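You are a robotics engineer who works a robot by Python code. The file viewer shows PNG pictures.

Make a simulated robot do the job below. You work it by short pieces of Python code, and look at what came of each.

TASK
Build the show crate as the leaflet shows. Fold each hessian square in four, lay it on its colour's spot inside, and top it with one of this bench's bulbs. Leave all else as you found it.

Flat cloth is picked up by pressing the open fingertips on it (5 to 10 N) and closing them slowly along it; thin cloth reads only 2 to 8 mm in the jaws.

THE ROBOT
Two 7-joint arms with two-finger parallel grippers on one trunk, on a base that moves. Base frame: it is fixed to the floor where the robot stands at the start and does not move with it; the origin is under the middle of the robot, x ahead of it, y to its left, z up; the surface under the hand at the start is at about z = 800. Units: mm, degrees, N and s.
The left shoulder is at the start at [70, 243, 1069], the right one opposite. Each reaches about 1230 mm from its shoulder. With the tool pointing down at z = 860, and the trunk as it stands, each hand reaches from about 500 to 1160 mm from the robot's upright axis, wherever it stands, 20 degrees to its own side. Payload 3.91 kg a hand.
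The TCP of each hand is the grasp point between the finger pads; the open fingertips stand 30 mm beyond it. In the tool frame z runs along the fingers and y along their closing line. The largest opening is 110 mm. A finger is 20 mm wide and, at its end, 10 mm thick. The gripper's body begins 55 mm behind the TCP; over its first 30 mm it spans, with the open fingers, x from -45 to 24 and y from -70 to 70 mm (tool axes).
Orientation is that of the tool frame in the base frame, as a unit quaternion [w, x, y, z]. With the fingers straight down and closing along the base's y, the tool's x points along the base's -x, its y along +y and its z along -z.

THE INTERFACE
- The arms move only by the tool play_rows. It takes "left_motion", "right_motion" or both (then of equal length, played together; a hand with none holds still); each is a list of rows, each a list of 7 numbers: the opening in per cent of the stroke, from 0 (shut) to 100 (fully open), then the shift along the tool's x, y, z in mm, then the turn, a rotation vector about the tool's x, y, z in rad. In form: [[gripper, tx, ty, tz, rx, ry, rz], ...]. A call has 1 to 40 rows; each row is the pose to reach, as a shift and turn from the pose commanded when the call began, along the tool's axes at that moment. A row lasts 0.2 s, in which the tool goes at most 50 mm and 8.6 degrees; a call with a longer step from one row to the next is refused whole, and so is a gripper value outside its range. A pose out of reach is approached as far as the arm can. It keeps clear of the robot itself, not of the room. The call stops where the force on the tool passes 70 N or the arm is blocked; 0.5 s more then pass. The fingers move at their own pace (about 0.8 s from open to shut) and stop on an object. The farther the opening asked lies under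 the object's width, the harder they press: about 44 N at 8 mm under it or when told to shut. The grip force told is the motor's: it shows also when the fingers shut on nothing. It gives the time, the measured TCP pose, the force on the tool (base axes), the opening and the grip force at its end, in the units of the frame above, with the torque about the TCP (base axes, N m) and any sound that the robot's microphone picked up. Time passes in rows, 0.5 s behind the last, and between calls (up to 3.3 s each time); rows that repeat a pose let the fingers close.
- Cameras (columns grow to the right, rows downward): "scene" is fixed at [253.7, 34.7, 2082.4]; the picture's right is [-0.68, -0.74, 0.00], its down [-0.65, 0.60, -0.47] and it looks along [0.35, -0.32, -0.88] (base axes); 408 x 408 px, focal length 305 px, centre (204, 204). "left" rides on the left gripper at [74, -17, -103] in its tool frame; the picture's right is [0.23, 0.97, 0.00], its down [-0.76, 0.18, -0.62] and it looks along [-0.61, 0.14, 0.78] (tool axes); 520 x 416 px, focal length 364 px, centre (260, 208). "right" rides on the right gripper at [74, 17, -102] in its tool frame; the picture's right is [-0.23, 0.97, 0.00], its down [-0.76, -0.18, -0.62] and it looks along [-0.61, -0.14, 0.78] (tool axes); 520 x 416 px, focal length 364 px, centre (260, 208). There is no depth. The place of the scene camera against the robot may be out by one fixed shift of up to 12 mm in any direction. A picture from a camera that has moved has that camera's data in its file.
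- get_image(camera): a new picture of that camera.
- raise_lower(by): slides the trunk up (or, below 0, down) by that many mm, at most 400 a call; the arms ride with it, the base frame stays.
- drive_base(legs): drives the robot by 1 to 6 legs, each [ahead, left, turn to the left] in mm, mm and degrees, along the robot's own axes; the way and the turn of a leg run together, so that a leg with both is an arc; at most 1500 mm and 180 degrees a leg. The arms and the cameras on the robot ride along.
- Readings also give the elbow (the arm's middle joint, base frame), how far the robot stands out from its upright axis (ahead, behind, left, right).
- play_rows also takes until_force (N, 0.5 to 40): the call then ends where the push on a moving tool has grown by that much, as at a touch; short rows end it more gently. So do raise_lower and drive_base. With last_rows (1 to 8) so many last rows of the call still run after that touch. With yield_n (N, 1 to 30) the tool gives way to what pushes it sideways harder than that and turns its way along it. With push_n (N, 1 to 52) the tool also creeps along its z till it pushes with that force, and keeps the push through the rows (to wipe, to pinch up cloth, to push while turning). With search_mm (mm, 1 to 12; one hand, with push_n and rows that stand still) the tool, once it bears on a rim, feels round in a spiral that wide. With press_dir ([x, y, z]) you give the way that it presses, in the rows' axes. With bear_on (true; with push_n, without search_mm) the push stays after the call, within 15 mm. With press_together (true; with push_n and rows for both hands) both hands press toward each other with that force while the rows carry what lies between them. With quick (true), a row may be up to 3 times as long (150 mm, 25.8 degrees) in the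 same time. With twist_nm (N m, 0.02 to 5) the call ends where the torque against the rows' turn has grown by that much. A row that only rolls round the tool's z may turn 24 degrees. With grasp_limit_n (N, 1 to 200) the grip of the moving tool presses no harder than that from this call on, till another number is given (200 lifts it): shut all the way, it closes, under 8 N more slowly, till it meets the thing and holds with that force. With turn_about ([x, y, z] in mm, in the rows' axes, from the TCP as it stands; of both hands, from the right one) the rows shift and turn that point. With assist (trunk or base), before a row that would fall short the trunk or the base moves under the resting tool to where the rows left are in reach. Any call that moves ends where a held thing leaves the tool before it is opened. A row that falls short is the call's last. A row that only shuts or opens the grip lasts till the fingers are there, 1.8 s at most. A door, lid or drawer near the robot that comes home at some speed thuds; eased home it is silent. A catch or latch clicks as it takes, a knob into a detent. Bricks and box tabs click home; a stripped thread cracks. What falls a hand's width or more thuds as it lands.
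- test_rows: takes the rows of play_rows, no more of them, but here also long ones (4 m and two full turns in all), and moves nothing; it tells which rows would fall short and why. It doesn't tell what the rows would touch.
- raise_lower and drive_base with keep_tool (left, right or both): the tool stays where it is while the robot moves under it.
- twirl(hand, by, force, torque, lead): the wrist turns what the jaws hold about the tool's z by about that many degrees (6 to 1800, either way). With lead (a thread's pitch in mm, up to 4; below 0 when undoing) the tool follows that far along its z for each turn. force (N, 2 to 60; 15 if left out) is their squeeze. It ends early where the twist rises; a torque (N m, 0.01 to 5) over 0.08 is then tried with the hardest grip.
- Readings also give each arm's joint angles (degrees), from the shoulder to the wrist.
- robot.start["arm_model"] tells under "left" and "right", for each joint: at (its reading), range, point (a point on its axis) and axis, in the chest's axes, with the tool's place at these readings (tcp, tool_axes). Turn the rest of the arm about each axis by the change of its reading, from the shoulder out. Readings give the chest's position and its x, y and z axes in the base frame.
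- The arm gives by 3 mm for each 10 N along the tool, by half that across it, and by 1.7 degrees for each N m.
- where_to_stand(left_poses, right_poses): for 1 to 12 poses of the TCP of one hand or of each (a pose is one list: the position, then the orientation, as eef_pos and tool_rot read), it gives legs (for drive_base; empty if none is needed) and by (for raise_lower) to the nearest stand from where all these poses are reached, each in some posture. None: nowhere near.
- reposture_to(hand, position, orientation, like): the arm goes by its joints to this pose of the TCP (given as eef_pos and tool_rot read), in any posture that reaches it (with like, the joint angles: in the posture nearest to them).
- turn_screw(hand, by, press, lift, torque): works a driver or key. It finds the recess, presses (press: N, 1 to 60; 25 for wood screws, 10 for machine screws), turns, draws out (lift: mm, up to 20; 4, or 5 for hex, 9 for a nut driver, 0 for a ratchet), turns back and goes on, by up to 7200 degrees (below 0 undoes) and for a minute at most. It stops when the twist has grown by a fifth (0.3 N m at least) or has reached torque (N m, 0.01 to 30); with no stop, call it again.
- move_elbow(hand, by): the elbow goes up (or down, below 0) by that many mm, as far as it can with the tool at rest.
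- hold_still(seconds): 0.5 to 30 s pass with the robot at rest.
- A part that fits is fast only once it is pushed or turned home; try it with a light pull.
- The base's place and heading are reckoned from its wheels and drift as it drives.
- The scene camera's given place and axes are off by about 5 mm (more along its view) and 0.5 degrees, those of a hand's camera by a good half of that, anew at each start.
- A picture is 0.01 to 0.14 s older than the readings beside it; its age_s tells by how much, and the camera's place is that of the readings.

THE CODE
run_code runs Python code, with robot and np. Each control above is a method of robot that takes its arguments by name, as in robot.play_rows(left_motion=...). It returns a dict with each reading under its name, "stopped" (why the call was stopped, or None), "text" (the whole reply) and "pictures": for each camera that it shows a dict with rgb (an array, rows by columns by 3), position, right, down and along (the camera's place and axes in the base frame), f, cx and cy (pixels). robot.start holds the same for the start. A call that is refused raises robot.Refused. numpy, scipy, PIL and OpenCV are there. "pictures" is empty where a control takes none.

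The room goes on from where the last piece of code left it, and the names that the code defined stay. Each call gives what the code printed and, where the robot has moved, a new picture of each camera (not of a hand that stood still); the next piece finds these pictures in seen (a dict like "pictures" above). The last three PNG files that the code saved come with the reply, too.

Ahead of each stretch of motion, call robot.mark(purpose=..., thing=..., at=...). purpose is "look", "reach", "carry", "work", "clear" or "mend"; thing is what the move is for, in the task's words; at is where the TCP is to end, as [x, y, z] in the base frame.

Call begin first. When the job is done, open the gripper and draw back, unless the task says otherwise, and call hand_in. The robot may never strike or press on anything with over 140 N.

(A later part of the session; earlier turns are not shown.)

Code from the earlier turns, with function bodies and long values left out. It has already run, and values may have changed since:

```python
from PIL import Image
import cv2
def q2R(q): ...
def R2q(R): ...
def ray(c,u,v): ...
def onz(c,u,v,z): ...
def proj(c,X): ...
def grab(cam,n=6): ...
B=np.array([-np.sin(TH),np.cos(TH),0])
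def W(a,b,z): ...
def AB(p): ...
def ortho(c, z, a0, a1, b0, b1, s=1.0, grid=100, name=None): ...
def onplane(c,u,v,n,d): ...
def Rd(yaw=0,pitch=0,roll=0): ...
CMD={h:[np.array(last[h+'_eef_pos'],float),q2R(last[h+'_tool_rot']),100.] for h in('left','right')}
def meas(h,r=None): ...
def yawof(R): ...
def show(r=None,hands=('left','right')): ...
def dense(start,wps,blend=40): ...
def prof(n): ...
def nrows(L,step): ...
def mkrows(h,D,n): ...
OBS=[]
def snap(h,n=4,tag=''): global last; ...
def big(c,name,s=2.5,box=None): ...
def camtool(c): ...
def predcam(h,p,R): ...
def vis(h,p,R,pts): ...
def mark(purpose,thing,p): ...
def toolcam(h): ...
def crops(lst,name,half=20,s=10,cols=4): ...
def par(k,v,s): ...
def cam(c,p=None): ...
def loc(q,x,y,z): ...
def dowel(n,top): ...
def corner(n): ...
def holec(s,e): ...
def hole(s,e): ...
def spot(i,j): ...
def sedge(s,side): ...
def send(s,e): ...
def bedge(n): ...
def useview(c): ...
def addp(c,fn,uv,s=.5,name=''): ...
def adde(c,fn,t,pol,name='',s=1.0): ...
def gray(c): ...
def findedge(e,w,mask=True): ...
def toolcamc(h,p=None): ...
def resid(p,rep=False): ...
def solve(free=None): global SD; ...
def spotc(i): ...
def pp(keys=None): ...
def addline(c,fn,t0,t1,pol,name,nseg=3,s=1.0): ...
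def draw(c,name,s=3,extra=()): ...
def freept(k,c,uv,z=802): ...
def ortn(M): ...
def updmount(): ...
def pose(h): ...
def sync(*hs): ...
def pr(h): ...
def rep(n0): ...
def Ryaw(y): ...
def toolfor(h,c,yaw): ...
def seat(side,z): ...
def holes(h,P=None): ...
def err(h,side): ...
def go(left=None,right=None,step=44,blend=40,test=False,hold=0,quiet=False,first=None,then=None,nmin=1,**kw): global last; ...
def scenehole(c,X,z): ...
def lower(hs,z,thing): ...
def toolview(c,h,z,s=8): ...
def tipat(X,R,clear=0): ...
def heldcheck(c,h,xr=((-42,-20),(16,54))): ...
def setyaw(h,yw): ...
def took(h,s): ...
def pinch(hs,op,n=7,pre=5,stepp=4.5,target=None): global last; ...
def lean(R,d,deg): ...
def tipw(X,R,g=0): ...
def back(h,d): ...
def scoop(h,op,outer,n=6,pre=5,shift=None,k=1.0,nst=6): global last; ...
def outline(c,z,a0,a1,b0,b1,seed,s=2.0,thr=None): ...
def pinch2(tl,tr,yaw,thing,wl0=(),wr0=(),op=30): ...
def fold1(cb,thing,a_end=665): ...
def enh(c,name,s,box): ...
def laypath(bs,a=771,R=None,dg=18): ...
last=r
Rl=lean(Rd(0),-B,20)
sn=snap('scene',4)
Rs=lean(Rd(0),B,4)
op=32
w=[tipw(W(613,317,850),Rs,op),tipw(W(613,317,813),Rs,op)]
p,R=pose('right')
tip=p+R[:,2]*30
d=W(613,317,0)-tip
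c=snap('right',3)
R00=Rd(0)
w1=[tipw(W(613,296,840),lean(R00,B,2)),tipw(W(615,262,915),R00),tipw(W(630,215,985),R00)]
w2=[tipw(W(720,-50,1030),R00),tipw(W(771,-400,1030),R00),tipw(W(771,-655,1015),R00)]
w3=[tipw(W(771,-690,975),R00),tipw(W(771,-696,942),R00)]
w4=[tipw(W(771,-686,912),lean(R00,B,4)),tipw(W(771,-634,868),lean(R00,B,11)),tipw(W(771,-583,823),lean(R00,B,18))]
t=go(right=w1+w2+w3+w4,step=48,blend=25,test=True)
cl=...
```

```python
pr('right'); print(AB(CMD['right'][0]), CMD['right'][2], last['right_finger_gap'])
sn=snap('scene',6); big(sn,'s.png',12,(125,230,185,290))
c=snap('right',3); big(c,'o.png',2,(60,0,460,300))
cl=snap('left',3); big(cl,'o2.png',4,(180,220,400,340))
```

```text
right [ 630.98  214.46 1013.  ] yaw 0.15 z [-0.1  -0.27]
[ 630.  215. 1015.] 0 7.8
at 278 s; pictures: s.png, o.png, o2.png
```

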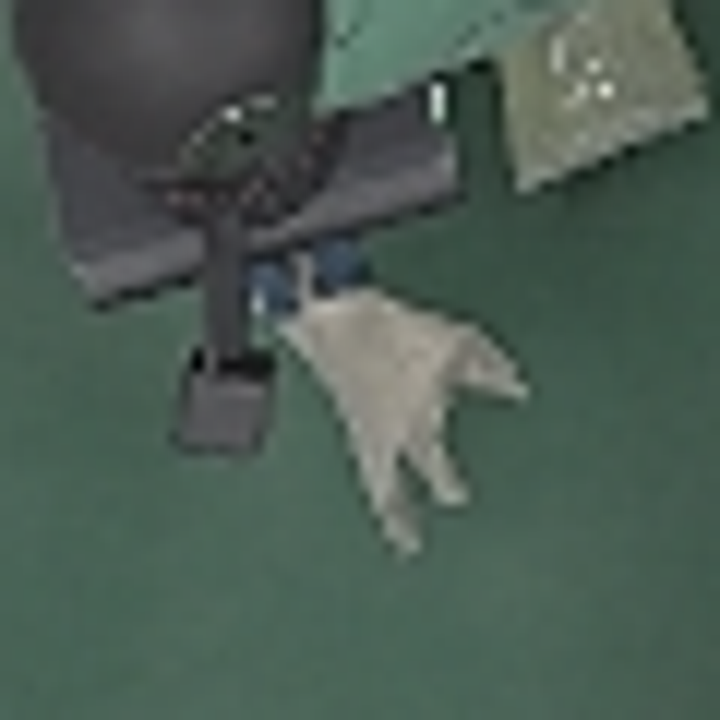

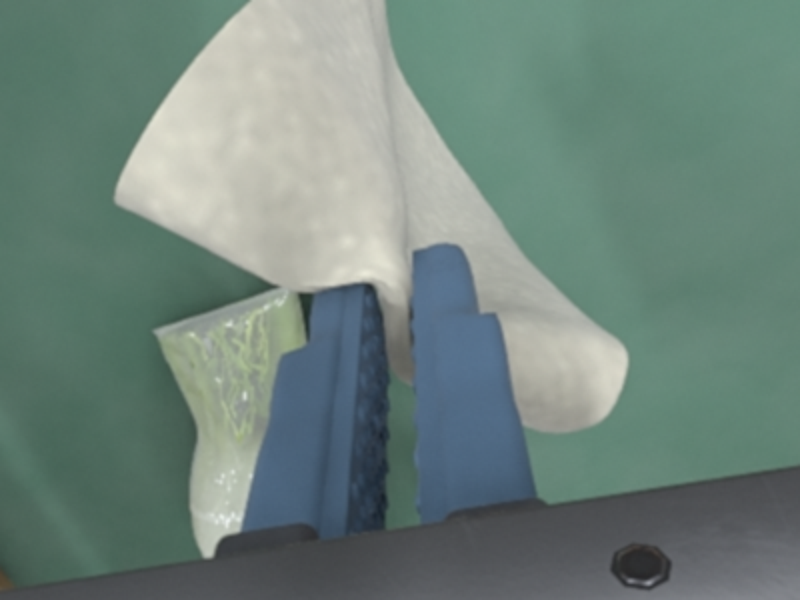

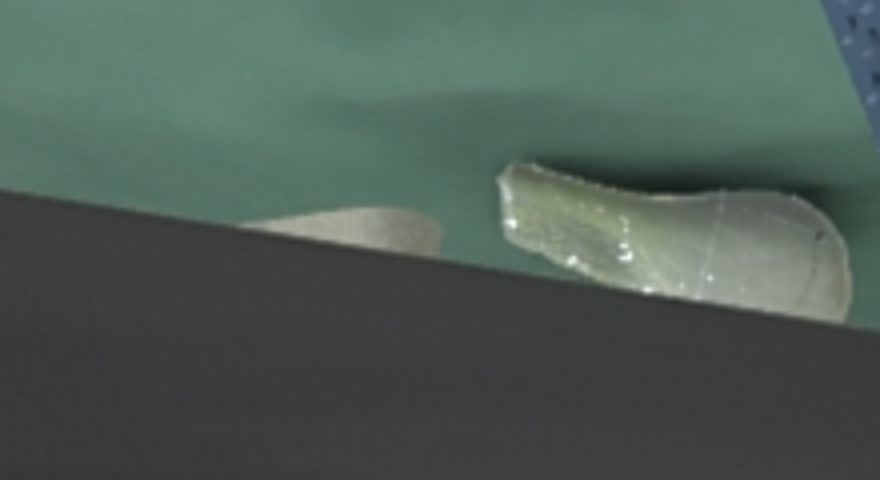

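```python
def ray(c,u,v):
    d=np.array(c['along'])+np.array(c['right'])*(u-c['cx'])/c['f']+np.array(c['down'])*(v-c['cy'])/c['f']
    return np.array(c['position'],float),d/np.linalg.norm(d)
def tri(obs):
    M=np.zeros((3,3));b=np.zeros(3)
    for c_,u,v in obs:
        o,d=ray(c_,u,v); P=np.eye(3)-np.outer(d,d); M+=P;b+=P@o
    X=np.linalg.solve(M,b)
    return AB(X).round(1),[round(float(np.linalg.norm(np.cross(X-ray(c_,u,v)[0],ray(c_,u,v)[1]))),1) for c_,u,v in obs]
cr,cs,cL=cam(c),cam(sn),cam(cl)
for q in [(168.75,262.7),(163.5,271.5),(159.2,275.8),(164,257.5)]:
    print(q,tri([(cr,119,98.5),(cs,*q)]), [AB(onz(cs,*q,z)).round(0) for z in (880,910)])
for q in [(290,278),(280,272),(260,274)]:
    for q2 in [(374,182),(350,215)]:
        print(q,q2,tri([(cr,*q2),(cL,*q)]))
for o in OBS[-90:]:
    if o['hand']=='right': print(o['id'],AB(o['tp']).round(0),end='; ')
```

```text
Traceback (most recent call last):
  File "code92", line 12, in <module>
    print(q,tri([(cr,119,98.5),(cs,*q)]), [AB(onz(cs,*q,z)).round(0) for z in (880,910)])
                                              ~~~^^^^^^^^^
  File "code2", line 10, in onz
    d=ray(c,u,v); p=np.array(c['position']); return p+d*(z-p[2])/d[2]
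                                                      ~^^~~~~~~~
TypeError: can't multiply sequence by non-int of type 'numpy.float64'
at 278 s; pictures: none, as the robot has not moved
```

```python
def ray(c,u,v):
    d=np.array(c['along'])+np.array(c['right'])*(u-c['cx'])/c['f']+np.array(c['down'])*(v-c['cy'])/c['f']
    return d/np.linalg.norm(d)
def tri3(obs):
    M=np.zeros((3,3));b=np.zeros(3)
    for c_,u,v in obs:
        o=np.array(c_['position'],float);d=ray(c_,u,v); P=np.eye(3)-np.outer(d,d); M+=P;b+=P@o
    X=np.linalg.solve(M,b)
    return AB(X).round(1),[round(float(np.linalg.norm(np.cross(X-np.array(c_['position']),ray(c_,u,v)))),1) for c_,u,v in obs]
cr,cs,cL=cam(c),cam(sn),cam(cl)
print(proj(cr,onz(cr,119,98.5,900)))
for q in [(168.75,262.7),(163.5,271.5),(159.2,275.8),(164,257.5)]:
    print(q,tri3([(cr,119,98.5),(cs,*q)]), [AB(onz(cs,*q,z)).round(0) for z in (880,910)])
for q in [(290,278),(280,272),(260,274)]:
    for q2 in [(374,182),(350,215)]:
        print(q,q2,tri3([(cr,*q2),(cL,*q)]))
for o in OBS[-90:]:
    if o['hand']=='right': print(o['id'],AB(o['tp']).round(0),end='; ')
```

```text
[119.   98.5]
(168.75, 262.7) (array([593.9, 158.6, 961.2]), [10.1, 10.1]) [array([610., 161., 880.]), array([600., 160., 910.])]
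(163.5, 271.5) (array([ 564.8,  184.4, 1012. ]), [23.1, 23.1]) [array([581., 190., 880.]), array([572., 188., 910.])]
(159.2, 275.8) (array([ 549.1,  201.4, 1047. ]), [28.1, 28.1]) [array([569., 210., 880.]), array([560., 209., 910.])]
(164, 257.5) (array([596.8, 170.6, 990.8]), [1.3, 1.3]) [array([637., 174., 880.]), array([627., 173., 910.])]
(290, 278) (374, 182) (array([702.9, 280.2, 893.7]), [17.5, 17.5])
(290, 278) (350, 215) (array([710.1, 263.2, 898. ]), [29.6, 29.6])
(280, 272) (374, 182) (array([694.6, 282.3, 891.6]), [25.8, 25.8])
(280, 272) (350, 215) (array([701. , 265.9, 896.6]), [37.9, 37.9])
(260, 274) (374, 182) (array([674.2, 282.5, 903.1]), [35.9, 35.9])
(260, 274) (350, 215) (array([678.8, 267.6, 909.1]), [47.2, 47.2])
53 [677. 202. 836.]; 56 [605. 280. 961.]; 58 [620. 282. 832.]; 61 [620. 282. 832.]; 64 [619. 392. 837.]; 66 [619. 376. 832.]; 69 [619. 279. 912.]; 72 [619. 174. 840.]; 75 [606. 240. 936.]; 78 [621. 265. 843.]; 79 [620. 250. 834.]; 81 [620. 213. 948.]; 84 [ 768. -196.  850.]; 86 [ 740. -200.  975.]; 89 [557. 480. 832.]; 92 [677. 251. 836.]; 96 [606. 429. 925.]; 98 [615. 438. 833.]; 100 [614. 424. 863.]; 102 [613. 212. 840.]; 105 [603. 280. 936.]; 108 [615. 301. 833.]; 111 [ 771. -383.  854.]; 112 [ 715. -450.  958.]; 114 [ 736. -498.  844.]; 116 [ 714. -477.  849.]; 117 [ 710. -469.  845.]; 118 [ 690. -440.  989.]; 122 [606. 430. 925.]; 125 [610. 430. 834.]; 128 [610. 364. 909.]; 130 [610. 218. 841.]; 133 [606. 300. 928.]; 136 [613. 303. 834.]; 140 [ 631.  214. 1013.];
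at 278 s; pictures: none, as the robot has not moved
```

```python
ims=[OBS[i]['rgb'] for i in (79,81,84,108,111,140)]
Image.fromarray(np.vstack([np.hstack(ims[:3]),np.hstack(ims[3:])])).save('o.png')
print([(o['id'],o['hand']) for o in OBS[79:88]])
big(OBS[82],'o2.png',2,(0,0,408,408)) if OBS[82]['hand']=='scene' else Image.fromarray(OBS[82]['rgb']).save('o2.png')
big(OBS[83],'s.png',3,(60,150,300,350)) if OBS[83]['hand']=='scene' else Image.fromarray(OBS[83]['rgb']).save('s.png')
```

```text
[(79, 'right'), (80, 'left'), (81, 'right'), (82, 'left'), (83, 'scene'), (84, 'right'), (85, 'scene'), (86, 'right'), (87, 'scene')]
at 278 s; pictures: o.png, o2.png, s.png
```

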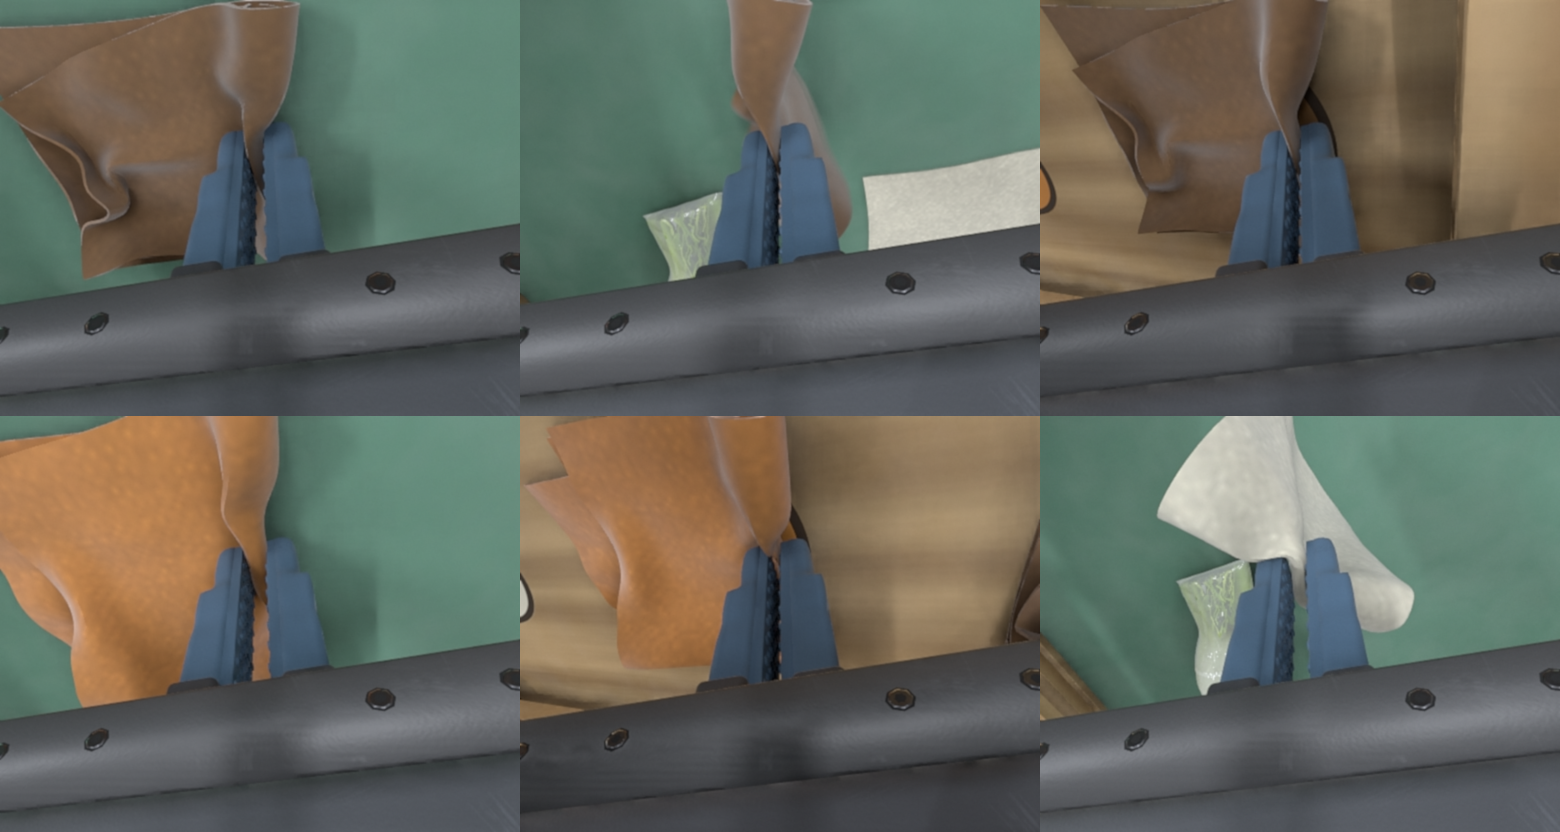

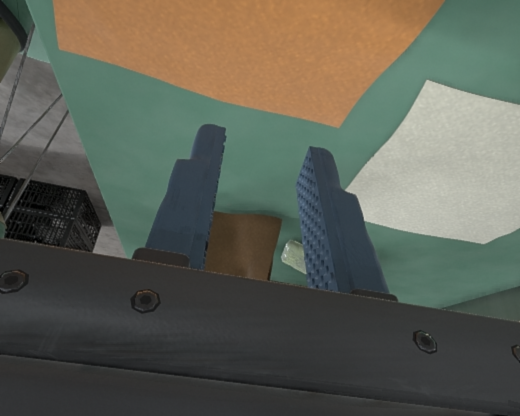

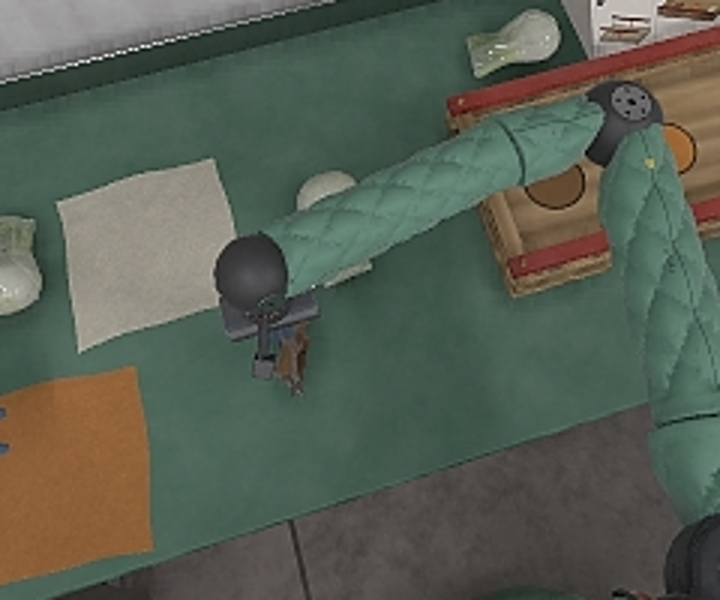

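```python
tip=AB(pose('right')[0]+pose('right')[1][:,2]*30); print(tip)
for q in [(290,283),(288,275),(276,272),(258,274),(242,277)]:
    print('L',q,[(AB(onz(cL,*q,z)).round(0).tolist(),int(np.linalg.norm(AB(onz(cL,*q,z))-tip))) for z in (870,885,900)])
for q in [(374,182),(360,210),(335,215),(320,140),(262,50),(119,98.5),(185,0)]:
    print('R',q,[(AB(onz(cr,*q,z)).round(0).tolist(),int(np.linalg.norm(AB(onz(cr,*q,z))-tip))) for z in (890,920,950,980)])
# scene crop with tips and a plumb line drawn in
im=np.array(Image.fromarray(sn['rgb']).crop((125,230,185,290)).resize((840,840),Image.BICUBIC))
def pp(a,b,z):
    u=proj(cs,W(a,b,z)); return (int((u[0]-125)*14),int((u[1]-230)*14))
for a in (569,631,693):
    cv2.line(im,pp(a,214,983),pp(a,214,880),(255,0,0),1)
cv2.line(im,pp(569,214,983),pp(693,214,983),(255,255,0),1); cv2.line(im,pp(569,214,880),pp(693,214,880),(0,255,255),1)
Image.fromarray(im).save('s.png')
```

```text
[630.93041615 214.31796513 983.00037761]
L (290, 283) [([685.0, 214.0, 870.0], 125), ([688.0, 263.0, 885.0], 123), ([691.0, 313.0, 900.0], 141)]
L (288, 275) [([684.0, 254.0, 870.0], 131), ([687.0, 301.0, 885.0], 141), ([690.0, 347.0, 900.0], 166)]
L (276, 272) [([666.0, 265.0, 870.0], 128), ([670.0, 310.0, 885.0], 142), ([675.0, 355.0, 900.0], 169)]
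L (258, 274) [([636.0, 249.0, 870.0], 118), ([643.0, 296.0, 885.0], 127), ([650.0, 342.0, 900.0], 153)]
L (242, 277) [([607.0, 227.0, 870.0], 116), ([617.0, 276.0, 885.0], 116), ([626.0, 324.0, 900.0], 137)]
R (374, 182) [([727.0, 279.0, 890.0], 148), ([704.0, 273.0, 920.0], 113), ([682.0, 266.0, 950.0], 79), ([659.0, 260.0, 980.0], 53)]
R (360, 210) [([752.0, 268.0, 890.0], 161), ([726.0, 263.0, 920.0], 123), ([700.0, 258.0, 950.0], 88), ([674.0, 253.0, 980.0], 58)]
R (335, 215) [([753.0, 248.0, 890.0], 156), ([727.0, 246.0, 920.0], 118), ([701.0, 243.0, 950.0], 82), ([675.0, 241.0, 980.0], 51)]
R (320, 140) [([683.0, 244.0, 890.0], 110), ([667.0, 242.0, 920.0], 77), ([650.0, 241.0, 950.0], 46), ([633.0, 239.0, 980.0], 24)]
R (262, 50) [([617.0, 218.0, 890.0], 94), ([609.0, 220.0, 920.0], 66), ([601.0, 221.0, 950.0], 44), ([593.0, 223.0, 980.0], 38)]
R (119, 98.5) [([626.0, 122.0, 890.0], 130), ([617.0, 137.0, 920.0], 100), ([608.0, 151.0, 950.0], 74), ([599.0, 166.0, 980.0], 58)]
R (185, 0) [([583.0, 183.0, 890.0], 109), ([580.0, 189.0, 920.0], 85), ([576.0, 195.0, 950.0], 66), ([573.0, 202.0, 980.0], 59)]
at 278 s; pictures: s.png
```

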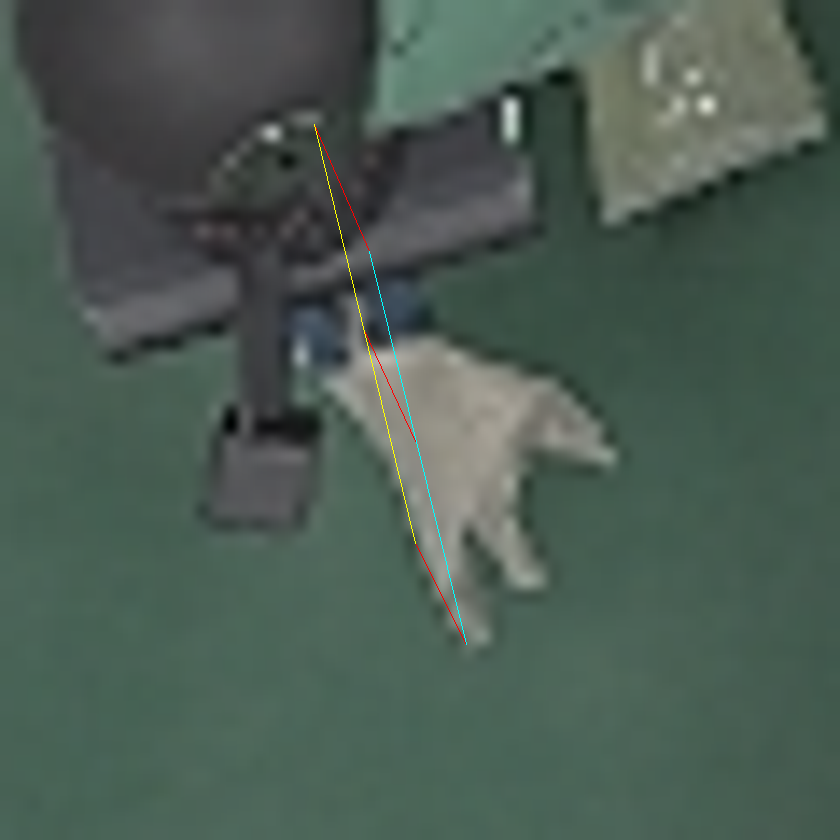

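```python
sync()
w2=[tipw(W(720,-50,1030),R00),tipw(W(771,-400,1030),R00),tipw(W(771,-760,1020),R00),tipw(W(771,-806,985),R00),tipw(W(771,-803,945),R00)]
w4=[tipw(W(771,-745,925),lean(R00,B,3)),tipw(W(771,-680,897),lean(R00,B,8)),tipw(W(771,-622,860),lean(R00,B,13)),tipw(W(771,-584,823),lean(R00,B,18))]
t=go(right=w2+w4,step=48,blend=25,test=True)
if 'every row' in t['text']:
    mark('carry','white hessian square',w4[-1][0])
    go(right=w2,step=42,blend=35)
    c=snap('right',3); Image.fromarray(c['rgb']).save('o.png')
    sn=snap('scene',4); big(sn,'s.png',8,(280,130,390,240))
```

```text
31 rows: every row is in reach
right ab [ 773.1 -803.1  969.3] yaw 0.18 zax [-0.001  0.006 -1.   ] F [ 0.2 -0.1 -0.4] T [0.03 0.05 0.  ] gap 7.8 gf 37.7 J [91.7, 106.6, -79.5, 76.4, 87.0, -101.3, -5.7] elb [ 281. -720. 1067.]
t 284.3 stopped None base [-3.3, 0.2, -0.2] trunk [-509.0, 431.0] []
at 285 s; pictures: scene, right, o.png, s.png
```

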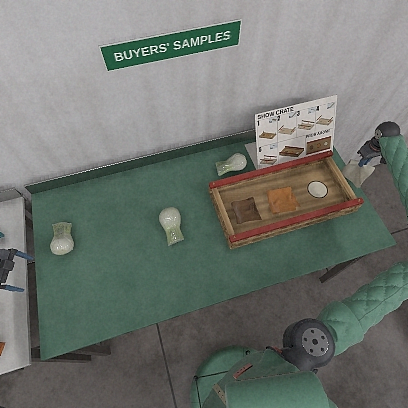

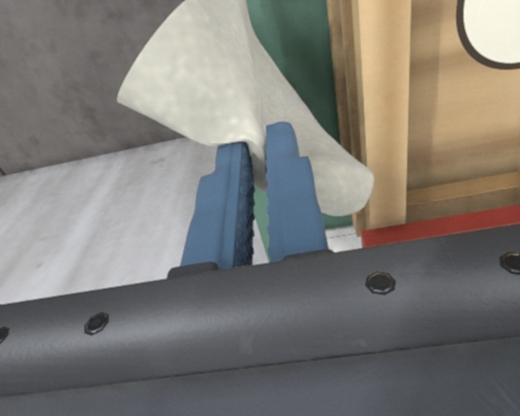

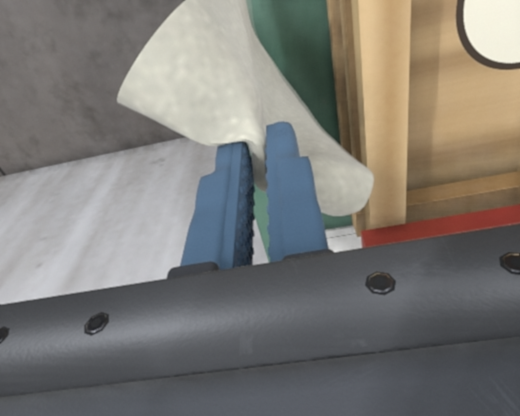

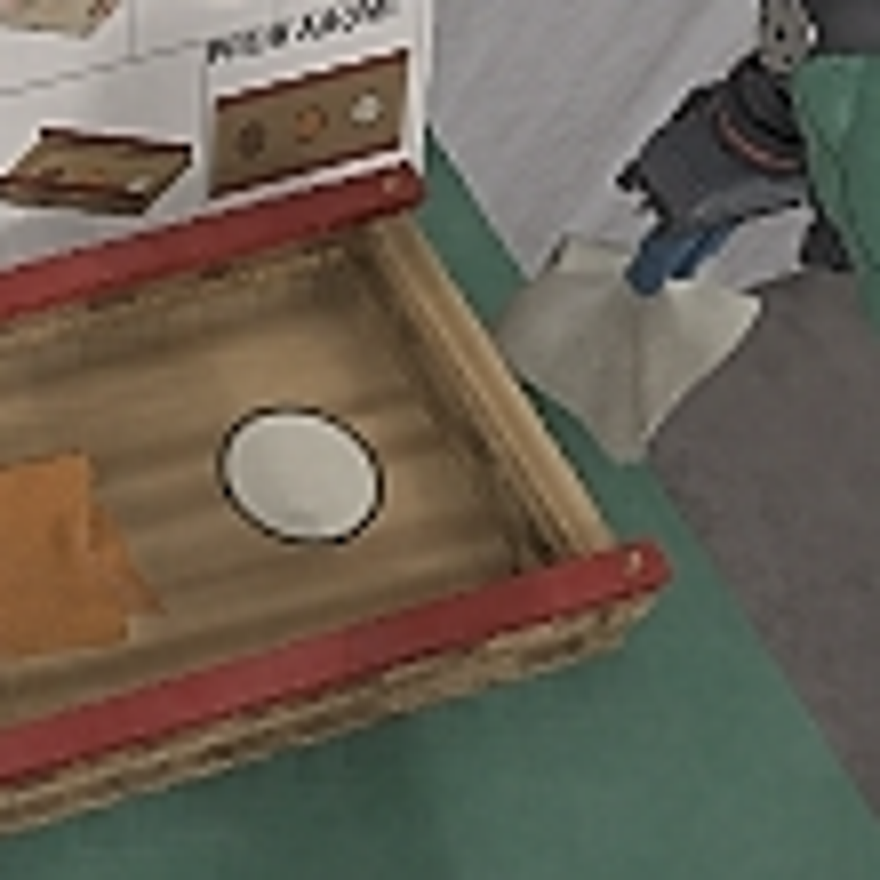

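```python
pr('right')
if abs(AB(pose('right')[0])[1]+803)<5:
    go(right=w4,step=17,blend=20)
c=snap('right',3); big(c,'o.png',2,(0,0,460,300))
sn=snap('scene',4); big(sn,'s.png',8,(260,130,370,240))
```

```text
right [ 773.05 -803.14  969.3 ] yaw 0.19 z [-0.06  0.33]
right ab [ 772.3 -574.2  847.5] yaw -0.01 zax [ 0.    -0.302 -0.953] F [-0.4  0.4  0.8] T [-0.03 -0.03  0.  ] gap 7.8 gf 37.2 J [85.9, 104.1, -90.0, 106.5, 74.2, -93.6, 27.5] elb [ 305. -714. 1071.]
t 288.7 stopped None base [-3.3, 0.2, -0.2] trunk [-509.0, 431.0] []
at 289 s; pictures: scene, right, o.png, s.png
```

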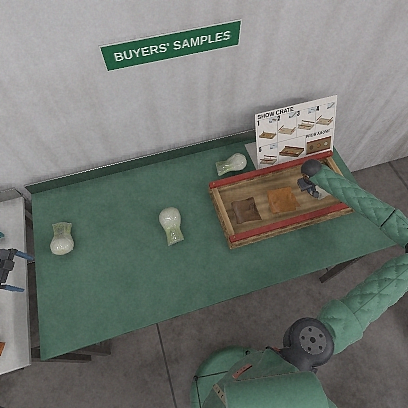

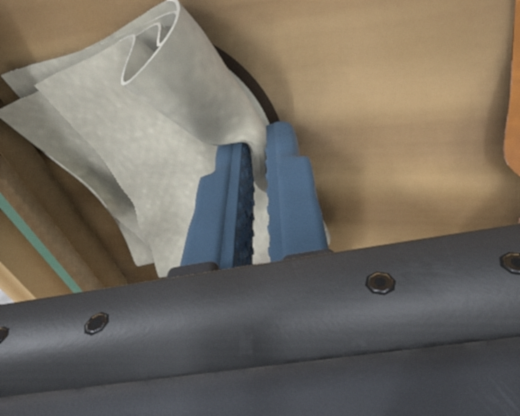

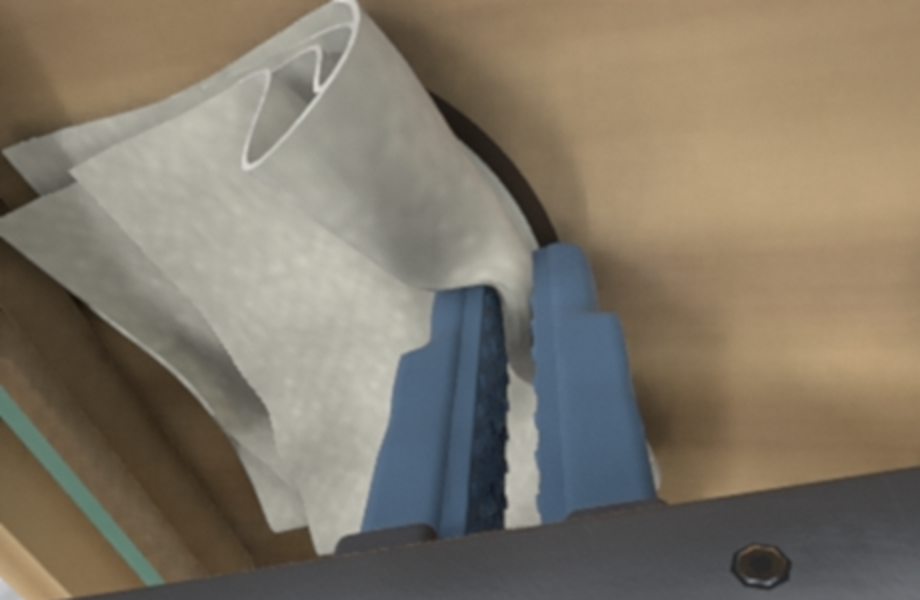

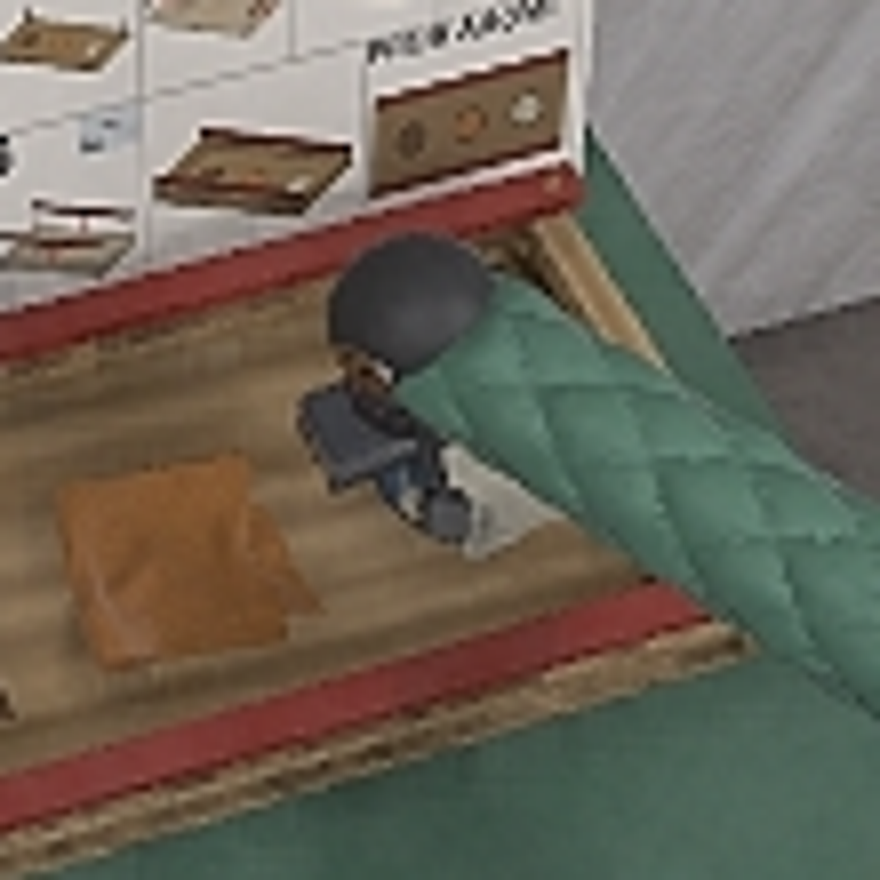

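```python
ortho(cam(c),816,660,900,-730,-480,3.2,grid=25,name='o.png'); print(AB(pose('right')[0]+pose('right')[1][:,2]*30))
```

```text
[ 772.34365631 -583.21547358  818.88729701]
at 289 s; pictures: o.png
```

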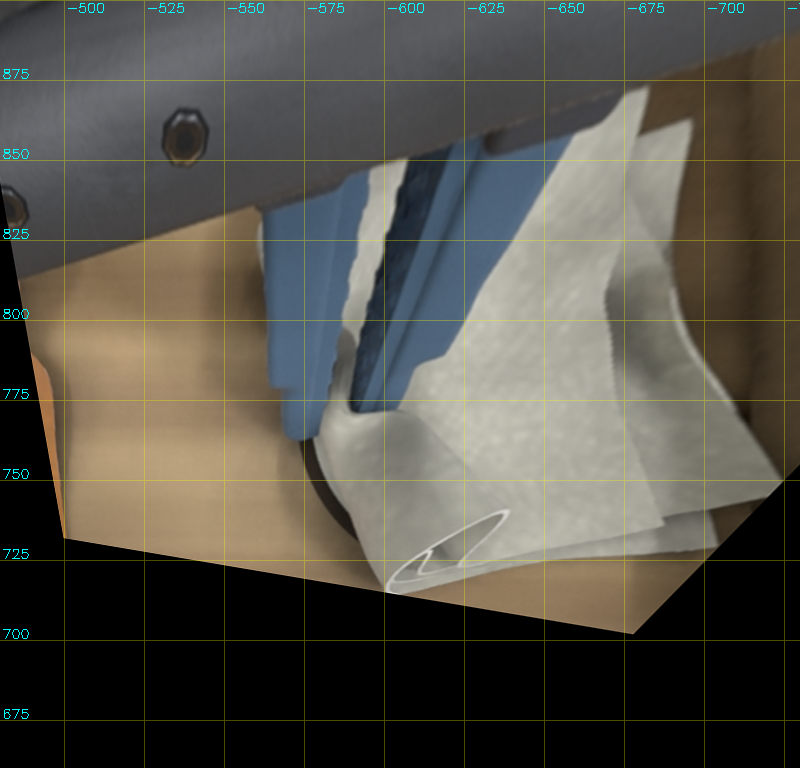

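```python
sync()
Rl=lean(R00,B,18)
w=[tipw(W(767,-571,823),Rl,0)]
go(right=w,step=8,blend=5)
w=[tipw(W(765,-548,829),Rl,22),tipw(W(762,-530,852),Rl,22),tipw(W(755,-540,910),lean(R00,B,8),60),(W(750,-585,985),R00,100)]
mark('clear','white hessian square',w[-1][0])
go(right=w,step=20,blend=15,first={'right':22})
c=snap('right',4); ortho(cam(c),818,660,900,-730,-480,3.2,grid=25,name='o.png')
sn=snap('scene',4); big(sn,'s.png',8,(260,130,370,240))
```

```text
right ab [ 766.6 -562.2  851.2] yaw -0.01 zax [-0.003 -0.306 -0.952] F [-0.2  0.2  0.5] T [-0.01 -0.02  0.  ] gap 7.8 gf 37.4 J [85.7, 104.0, -89.5, 108.0, 74.1, -94.7, 29.0] elb [ 305. -714. 1071.]
t 289.8 stopped None base [-3.3, 0.2, -0.2] trunk [-509.0, 431.0] []
right ab [ 750.1 -584.7  985.4] yaw 0.04 zax [-0.002 -0.    -1.   ] F [-0.1  0.2 -0.1] T [-0.03  0.01  0.  ] gap 107.6 gf 0.1 J [95.2, 107.2, -80.8, 102.7, 91.6, -103.8, 20.4] elb [ 276. -721. 1059.]
t 292.8 stopped None base [-3.3, 0.2, -0.2] trunk [-509.0, 431.0] []
at 293 s; pictures: scene, right, o.png, s.png
```

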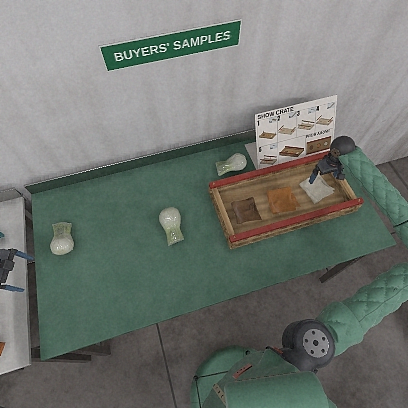

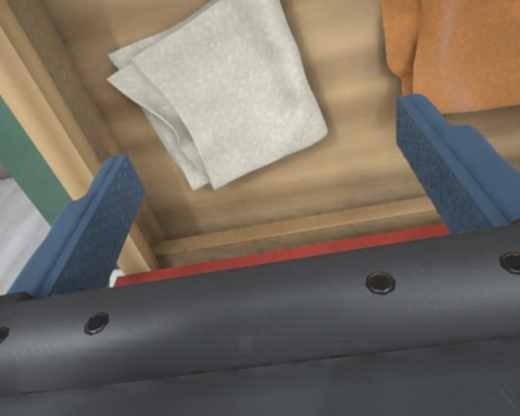

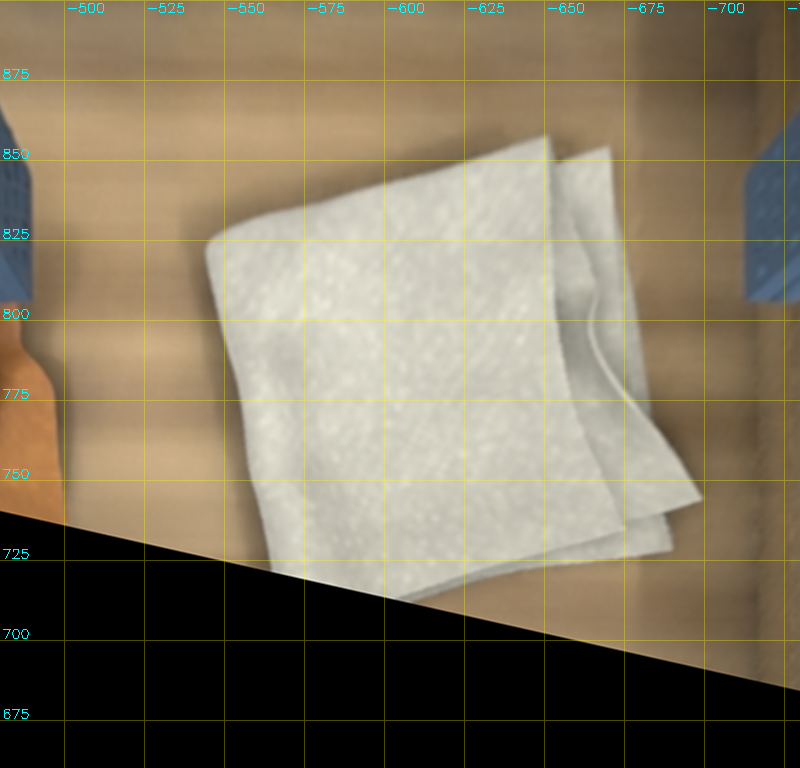

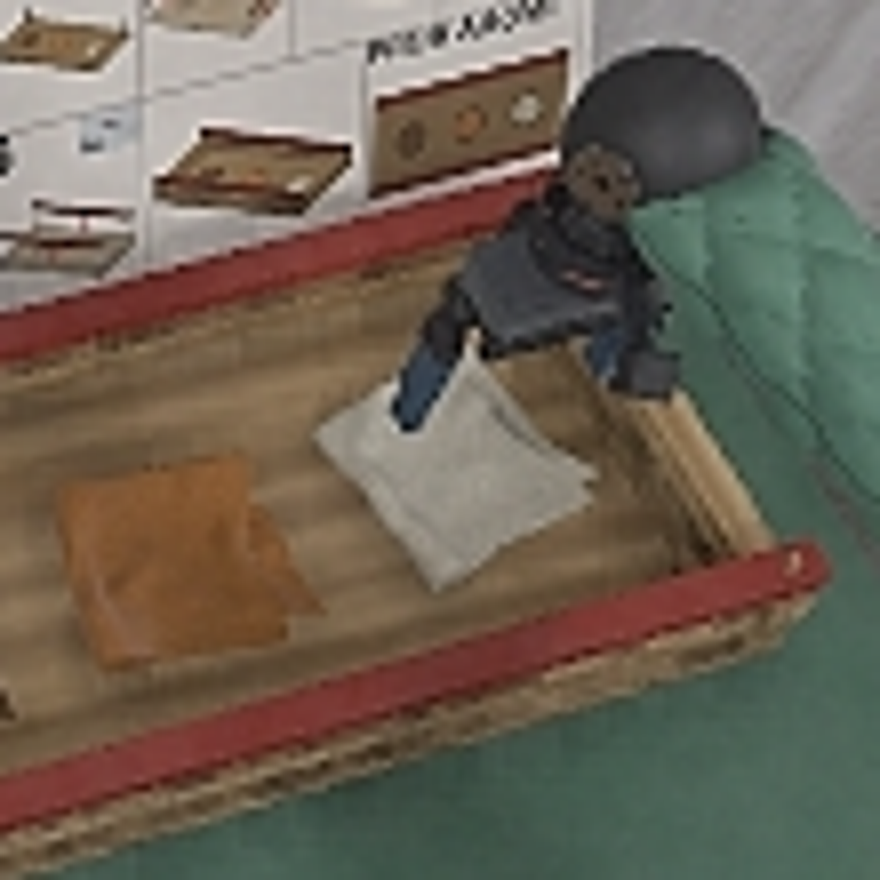

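```python
sn=snap('scene',8); cs=cam(sn)
i3=ortho(cs,838,940,1160,-400,-140,2.2,grid=50); i2=ortho(cs,838,690,910,0,200,2.2,grid=50); i1=ortho(cs,838,760,980,490,690,2.2,grid=50)
Image.fromarray(np.hstack([i1,i2,i3])).save('s.png')
sync()
for nm,w in [('b3 yaw-90',[(W(900,-340,1010),Rd(-50),100),(W(1035,-285,960),Rd(-90),100),(W(1035,-285,845),Rd(-90),100)]),
             ('b1 yaw0',[(W(760,0,1010),Rd(0),100),(W(841,585,960),Rd(0),100),(W(841,585,845),Rd(0),100)])]:
    print(nm); go(right=w,test=True)
for o in OBS:
    if o['hand']!='scene':
        cc=cam(o); X=W(1038,-285,838)
        if (X-np.array(cc['position']))@np.array(cc['along'])>0:
            u=proj(cc,X)
            if 20<u[0]<500 and 20<u[1]<250: print(o['id'],o['hand'],u.round(),int(np.linalg.norm(X-cc['position'])),end='; ')
```

```text
b3 yaw-90
17 rows: every row is in reach
b1 yaw0
32 rows: every row is in reach
at 293 s; pictures: scene, s.png
```

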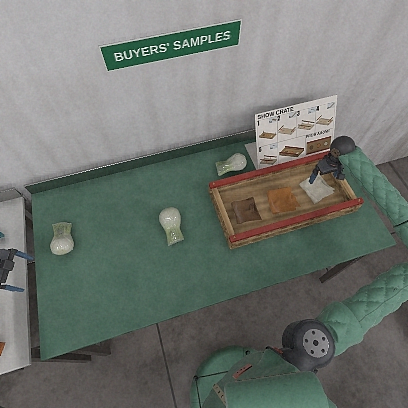

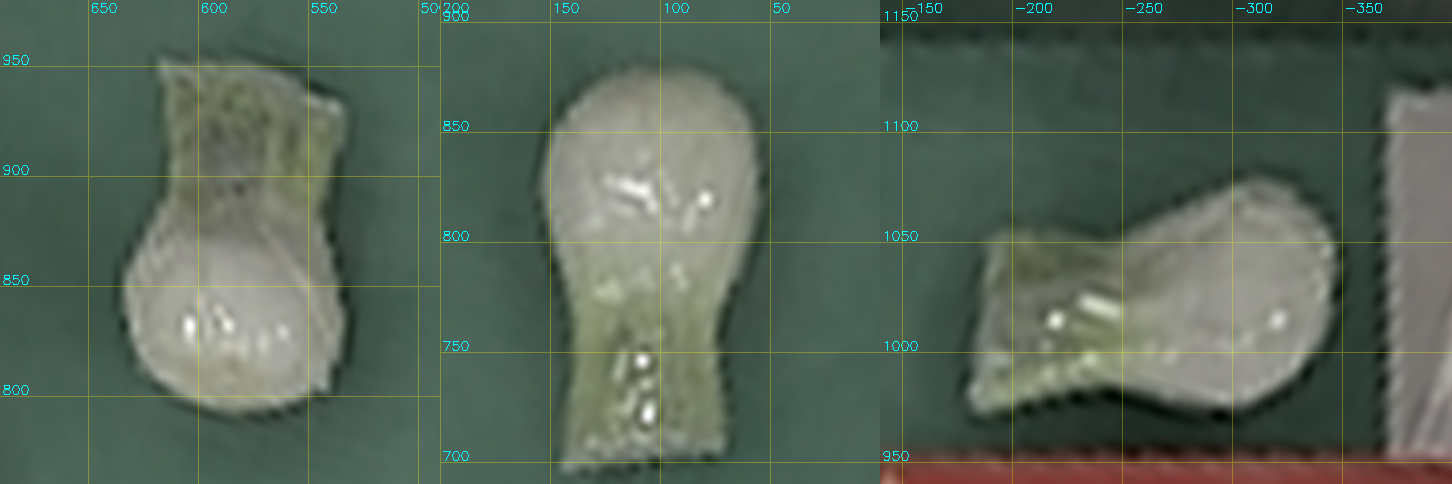

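```python
sync()
w=[(W(880,-360,1010),Rd(-45),100),(W(1024,-285,955),Rd(-84),100)]
mark('reach','fennel bulb',W(1026,-293,843))
go(right=w,step=44,blend=50)
c=snap('right',5); ortho(cam(c),838,940,1120,-390,-190,3.6,grid=25,name='o.png')
```

```text
right ab [1024.  -285.9  953. ] yaw -84.22 zax [ 0.002 -0.004 -1.   ] F [-0.1 -0.2  0.2] T [ 0.03 -0.01  0.  ] gap 107.6 gf 0.1 J [91.9, 68.4, -82.7, 77.8, 88.3, -98.5, 118.4] elb [ 584. -535. 1076.]
t 296.0 stopped None base [-3.3, 0.2, -0.2] trunk [-509.0, 431.0] []
at 296 s; pictures: scene, right, o.png
```

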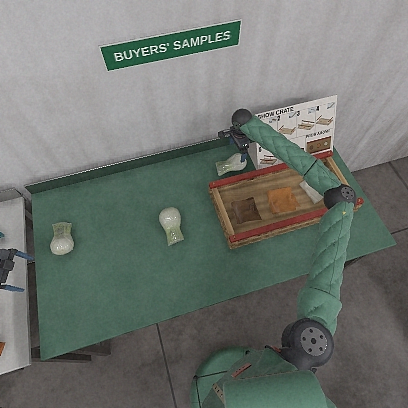

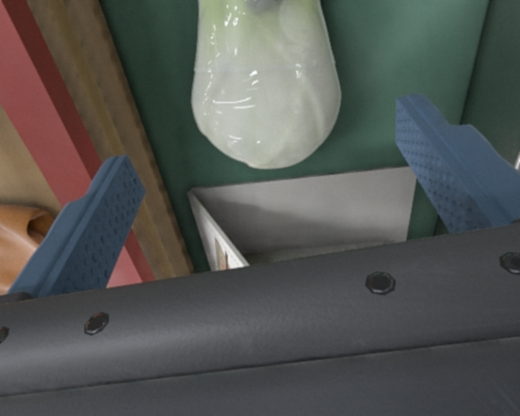

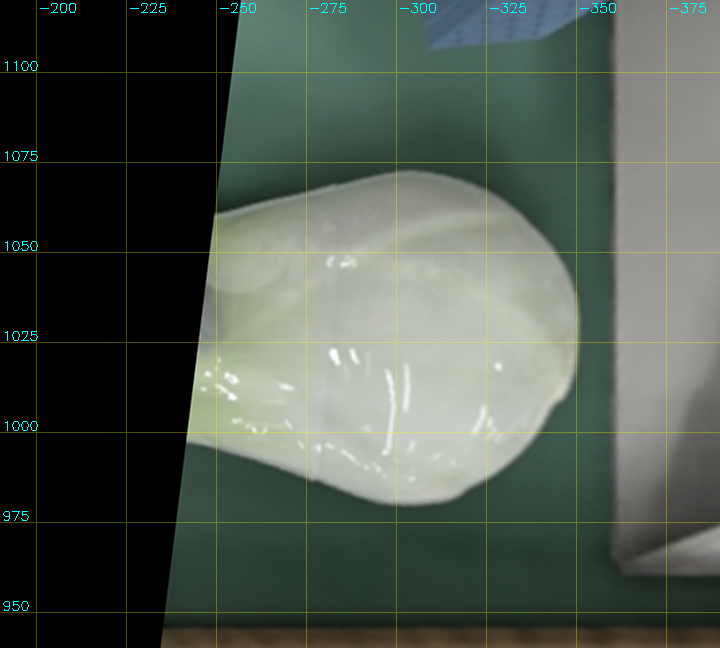

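```python
sync()
Rg=Rd(-90)
w=[(W(1026.3,-298,915),Rg,100),(W(1026.3,-298,842),Rg,100)]
go(right=w,step=22,blend=15)
r=robot.play_rows(right_motion=[[0.,0,0,0,0,0,0]],grasp_limit_n=16); last=r; CMD['right'][2]=0; show(r,('right',))
c=snap('right',3); Image.fromarray(c['rgb']).save('o.png')
```

```text
right ab [1026.5 -297.1  842.2] yaw -89.75 zax [-0.001  0.006 -1.   ] F [-0.1  0.2  0.2] T [-0.01  0.    0.  ] gap 107.6 gf 0.0 J [85.3, 69.4, -85.4, 77.5, 88.4, -89.1, 122.9] elb [ 578. -542. 1046.]
t 297.9 stopped None base [-3.3, 0.2, -0.2] trunk [-509.0, 431.0] []
right ab [1026.4 -297.6  842.1] yaw -89.75 zax [-0.006  0.006 -1.   ] F [-1.6  0.4  0.3] T [0.   0.02 0.  ] gap 89.3 gf 12.5 J [85.2, 69.3, -85.3, 77.4, 88.5, -89.3, 122.7] elb [ 578. -541. 1045.]
t 299.9 stopped None base [-3.3, 0.2, -0.2] trunk [-509.0, 431.0] []
at 300 s; pictures: scene, right, o.png
```

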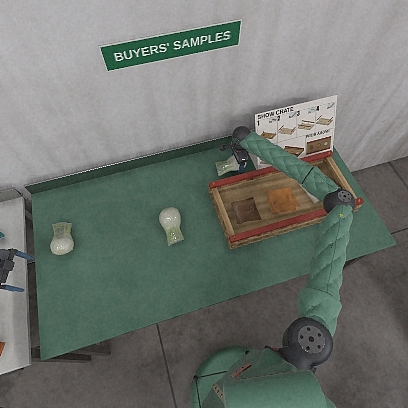

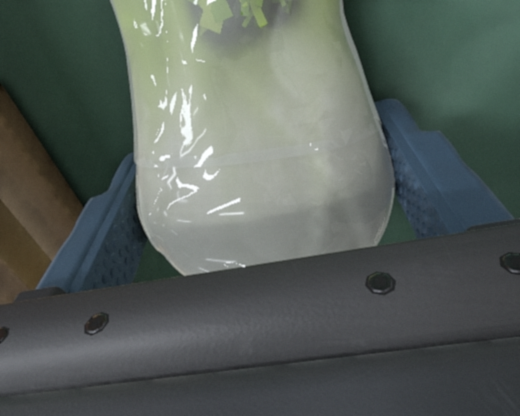

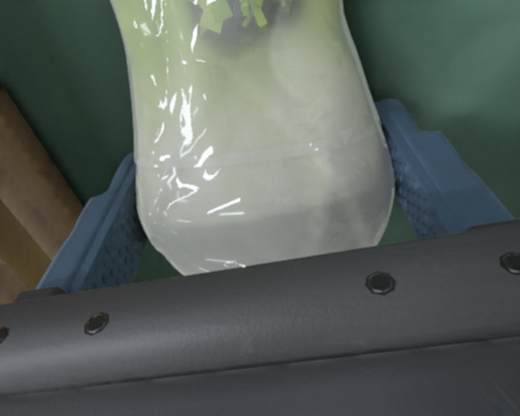

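```python
sync()
mark('carry','fennel bulb',W(788,-620,860))
r=go(right=[(W(1026.3,-297,880),None,0),(W(1020,-292,965),None,0)],step=24,blend=15)
c0=snap('right',2); Image.fromarray(c0['rgb']).save('o2.png')
if r['stopped'] is None and r['right_finger_gap']>87:
    go(right=[(W(890,-365,1010),Rd(-50),0),(W(792,-600,1000),Rd(-3),0),(W(788,-620,925),Rd(0),0)],step=36,blend=45)
c=snap('right',3); Image.fromarray(c['rgb']).save('o.png')
sn=snap('scene',4); big(sn,'s.png',8,(260,130,370,240))
```

```text
right ab [1019.8 -291.5  964.8] yaw -89.65 zax [-0.003  0.002 -1.   ] F [ 0.3  0.1 -3.3] T [-0.02  0.06  0.  ] gap 88.9 gf 13.4 J [92.2, 69.0, -81.7, 78.1, 88.6, -99.7, 123.8] elb [ 580. -539. 1078.]
t 302.0 stopped None base [-3.3, 0.2, -0.2] trunk [-509.0, 431.0] []
right ab [ 787.3 -619.3  925.3] yaw 0.04 zax [-0.003 -0.003 -1.   ] F [ 0.1  0.4 -3.2] T [-0.05  0.02  0.  ] gap 88.9 gf 13.6 J [91.9, 105.5, -84.9, 96.2, 90.0, -96.7, 15.7] elb [ 292. -718. 1061.]
t 306.0 stopped None base [-3.3, 0.2, -0.2] trunk [-509.0, 431.0] []
at 306 s; pictures: scene, right, o2.png, o.png, s.png
```

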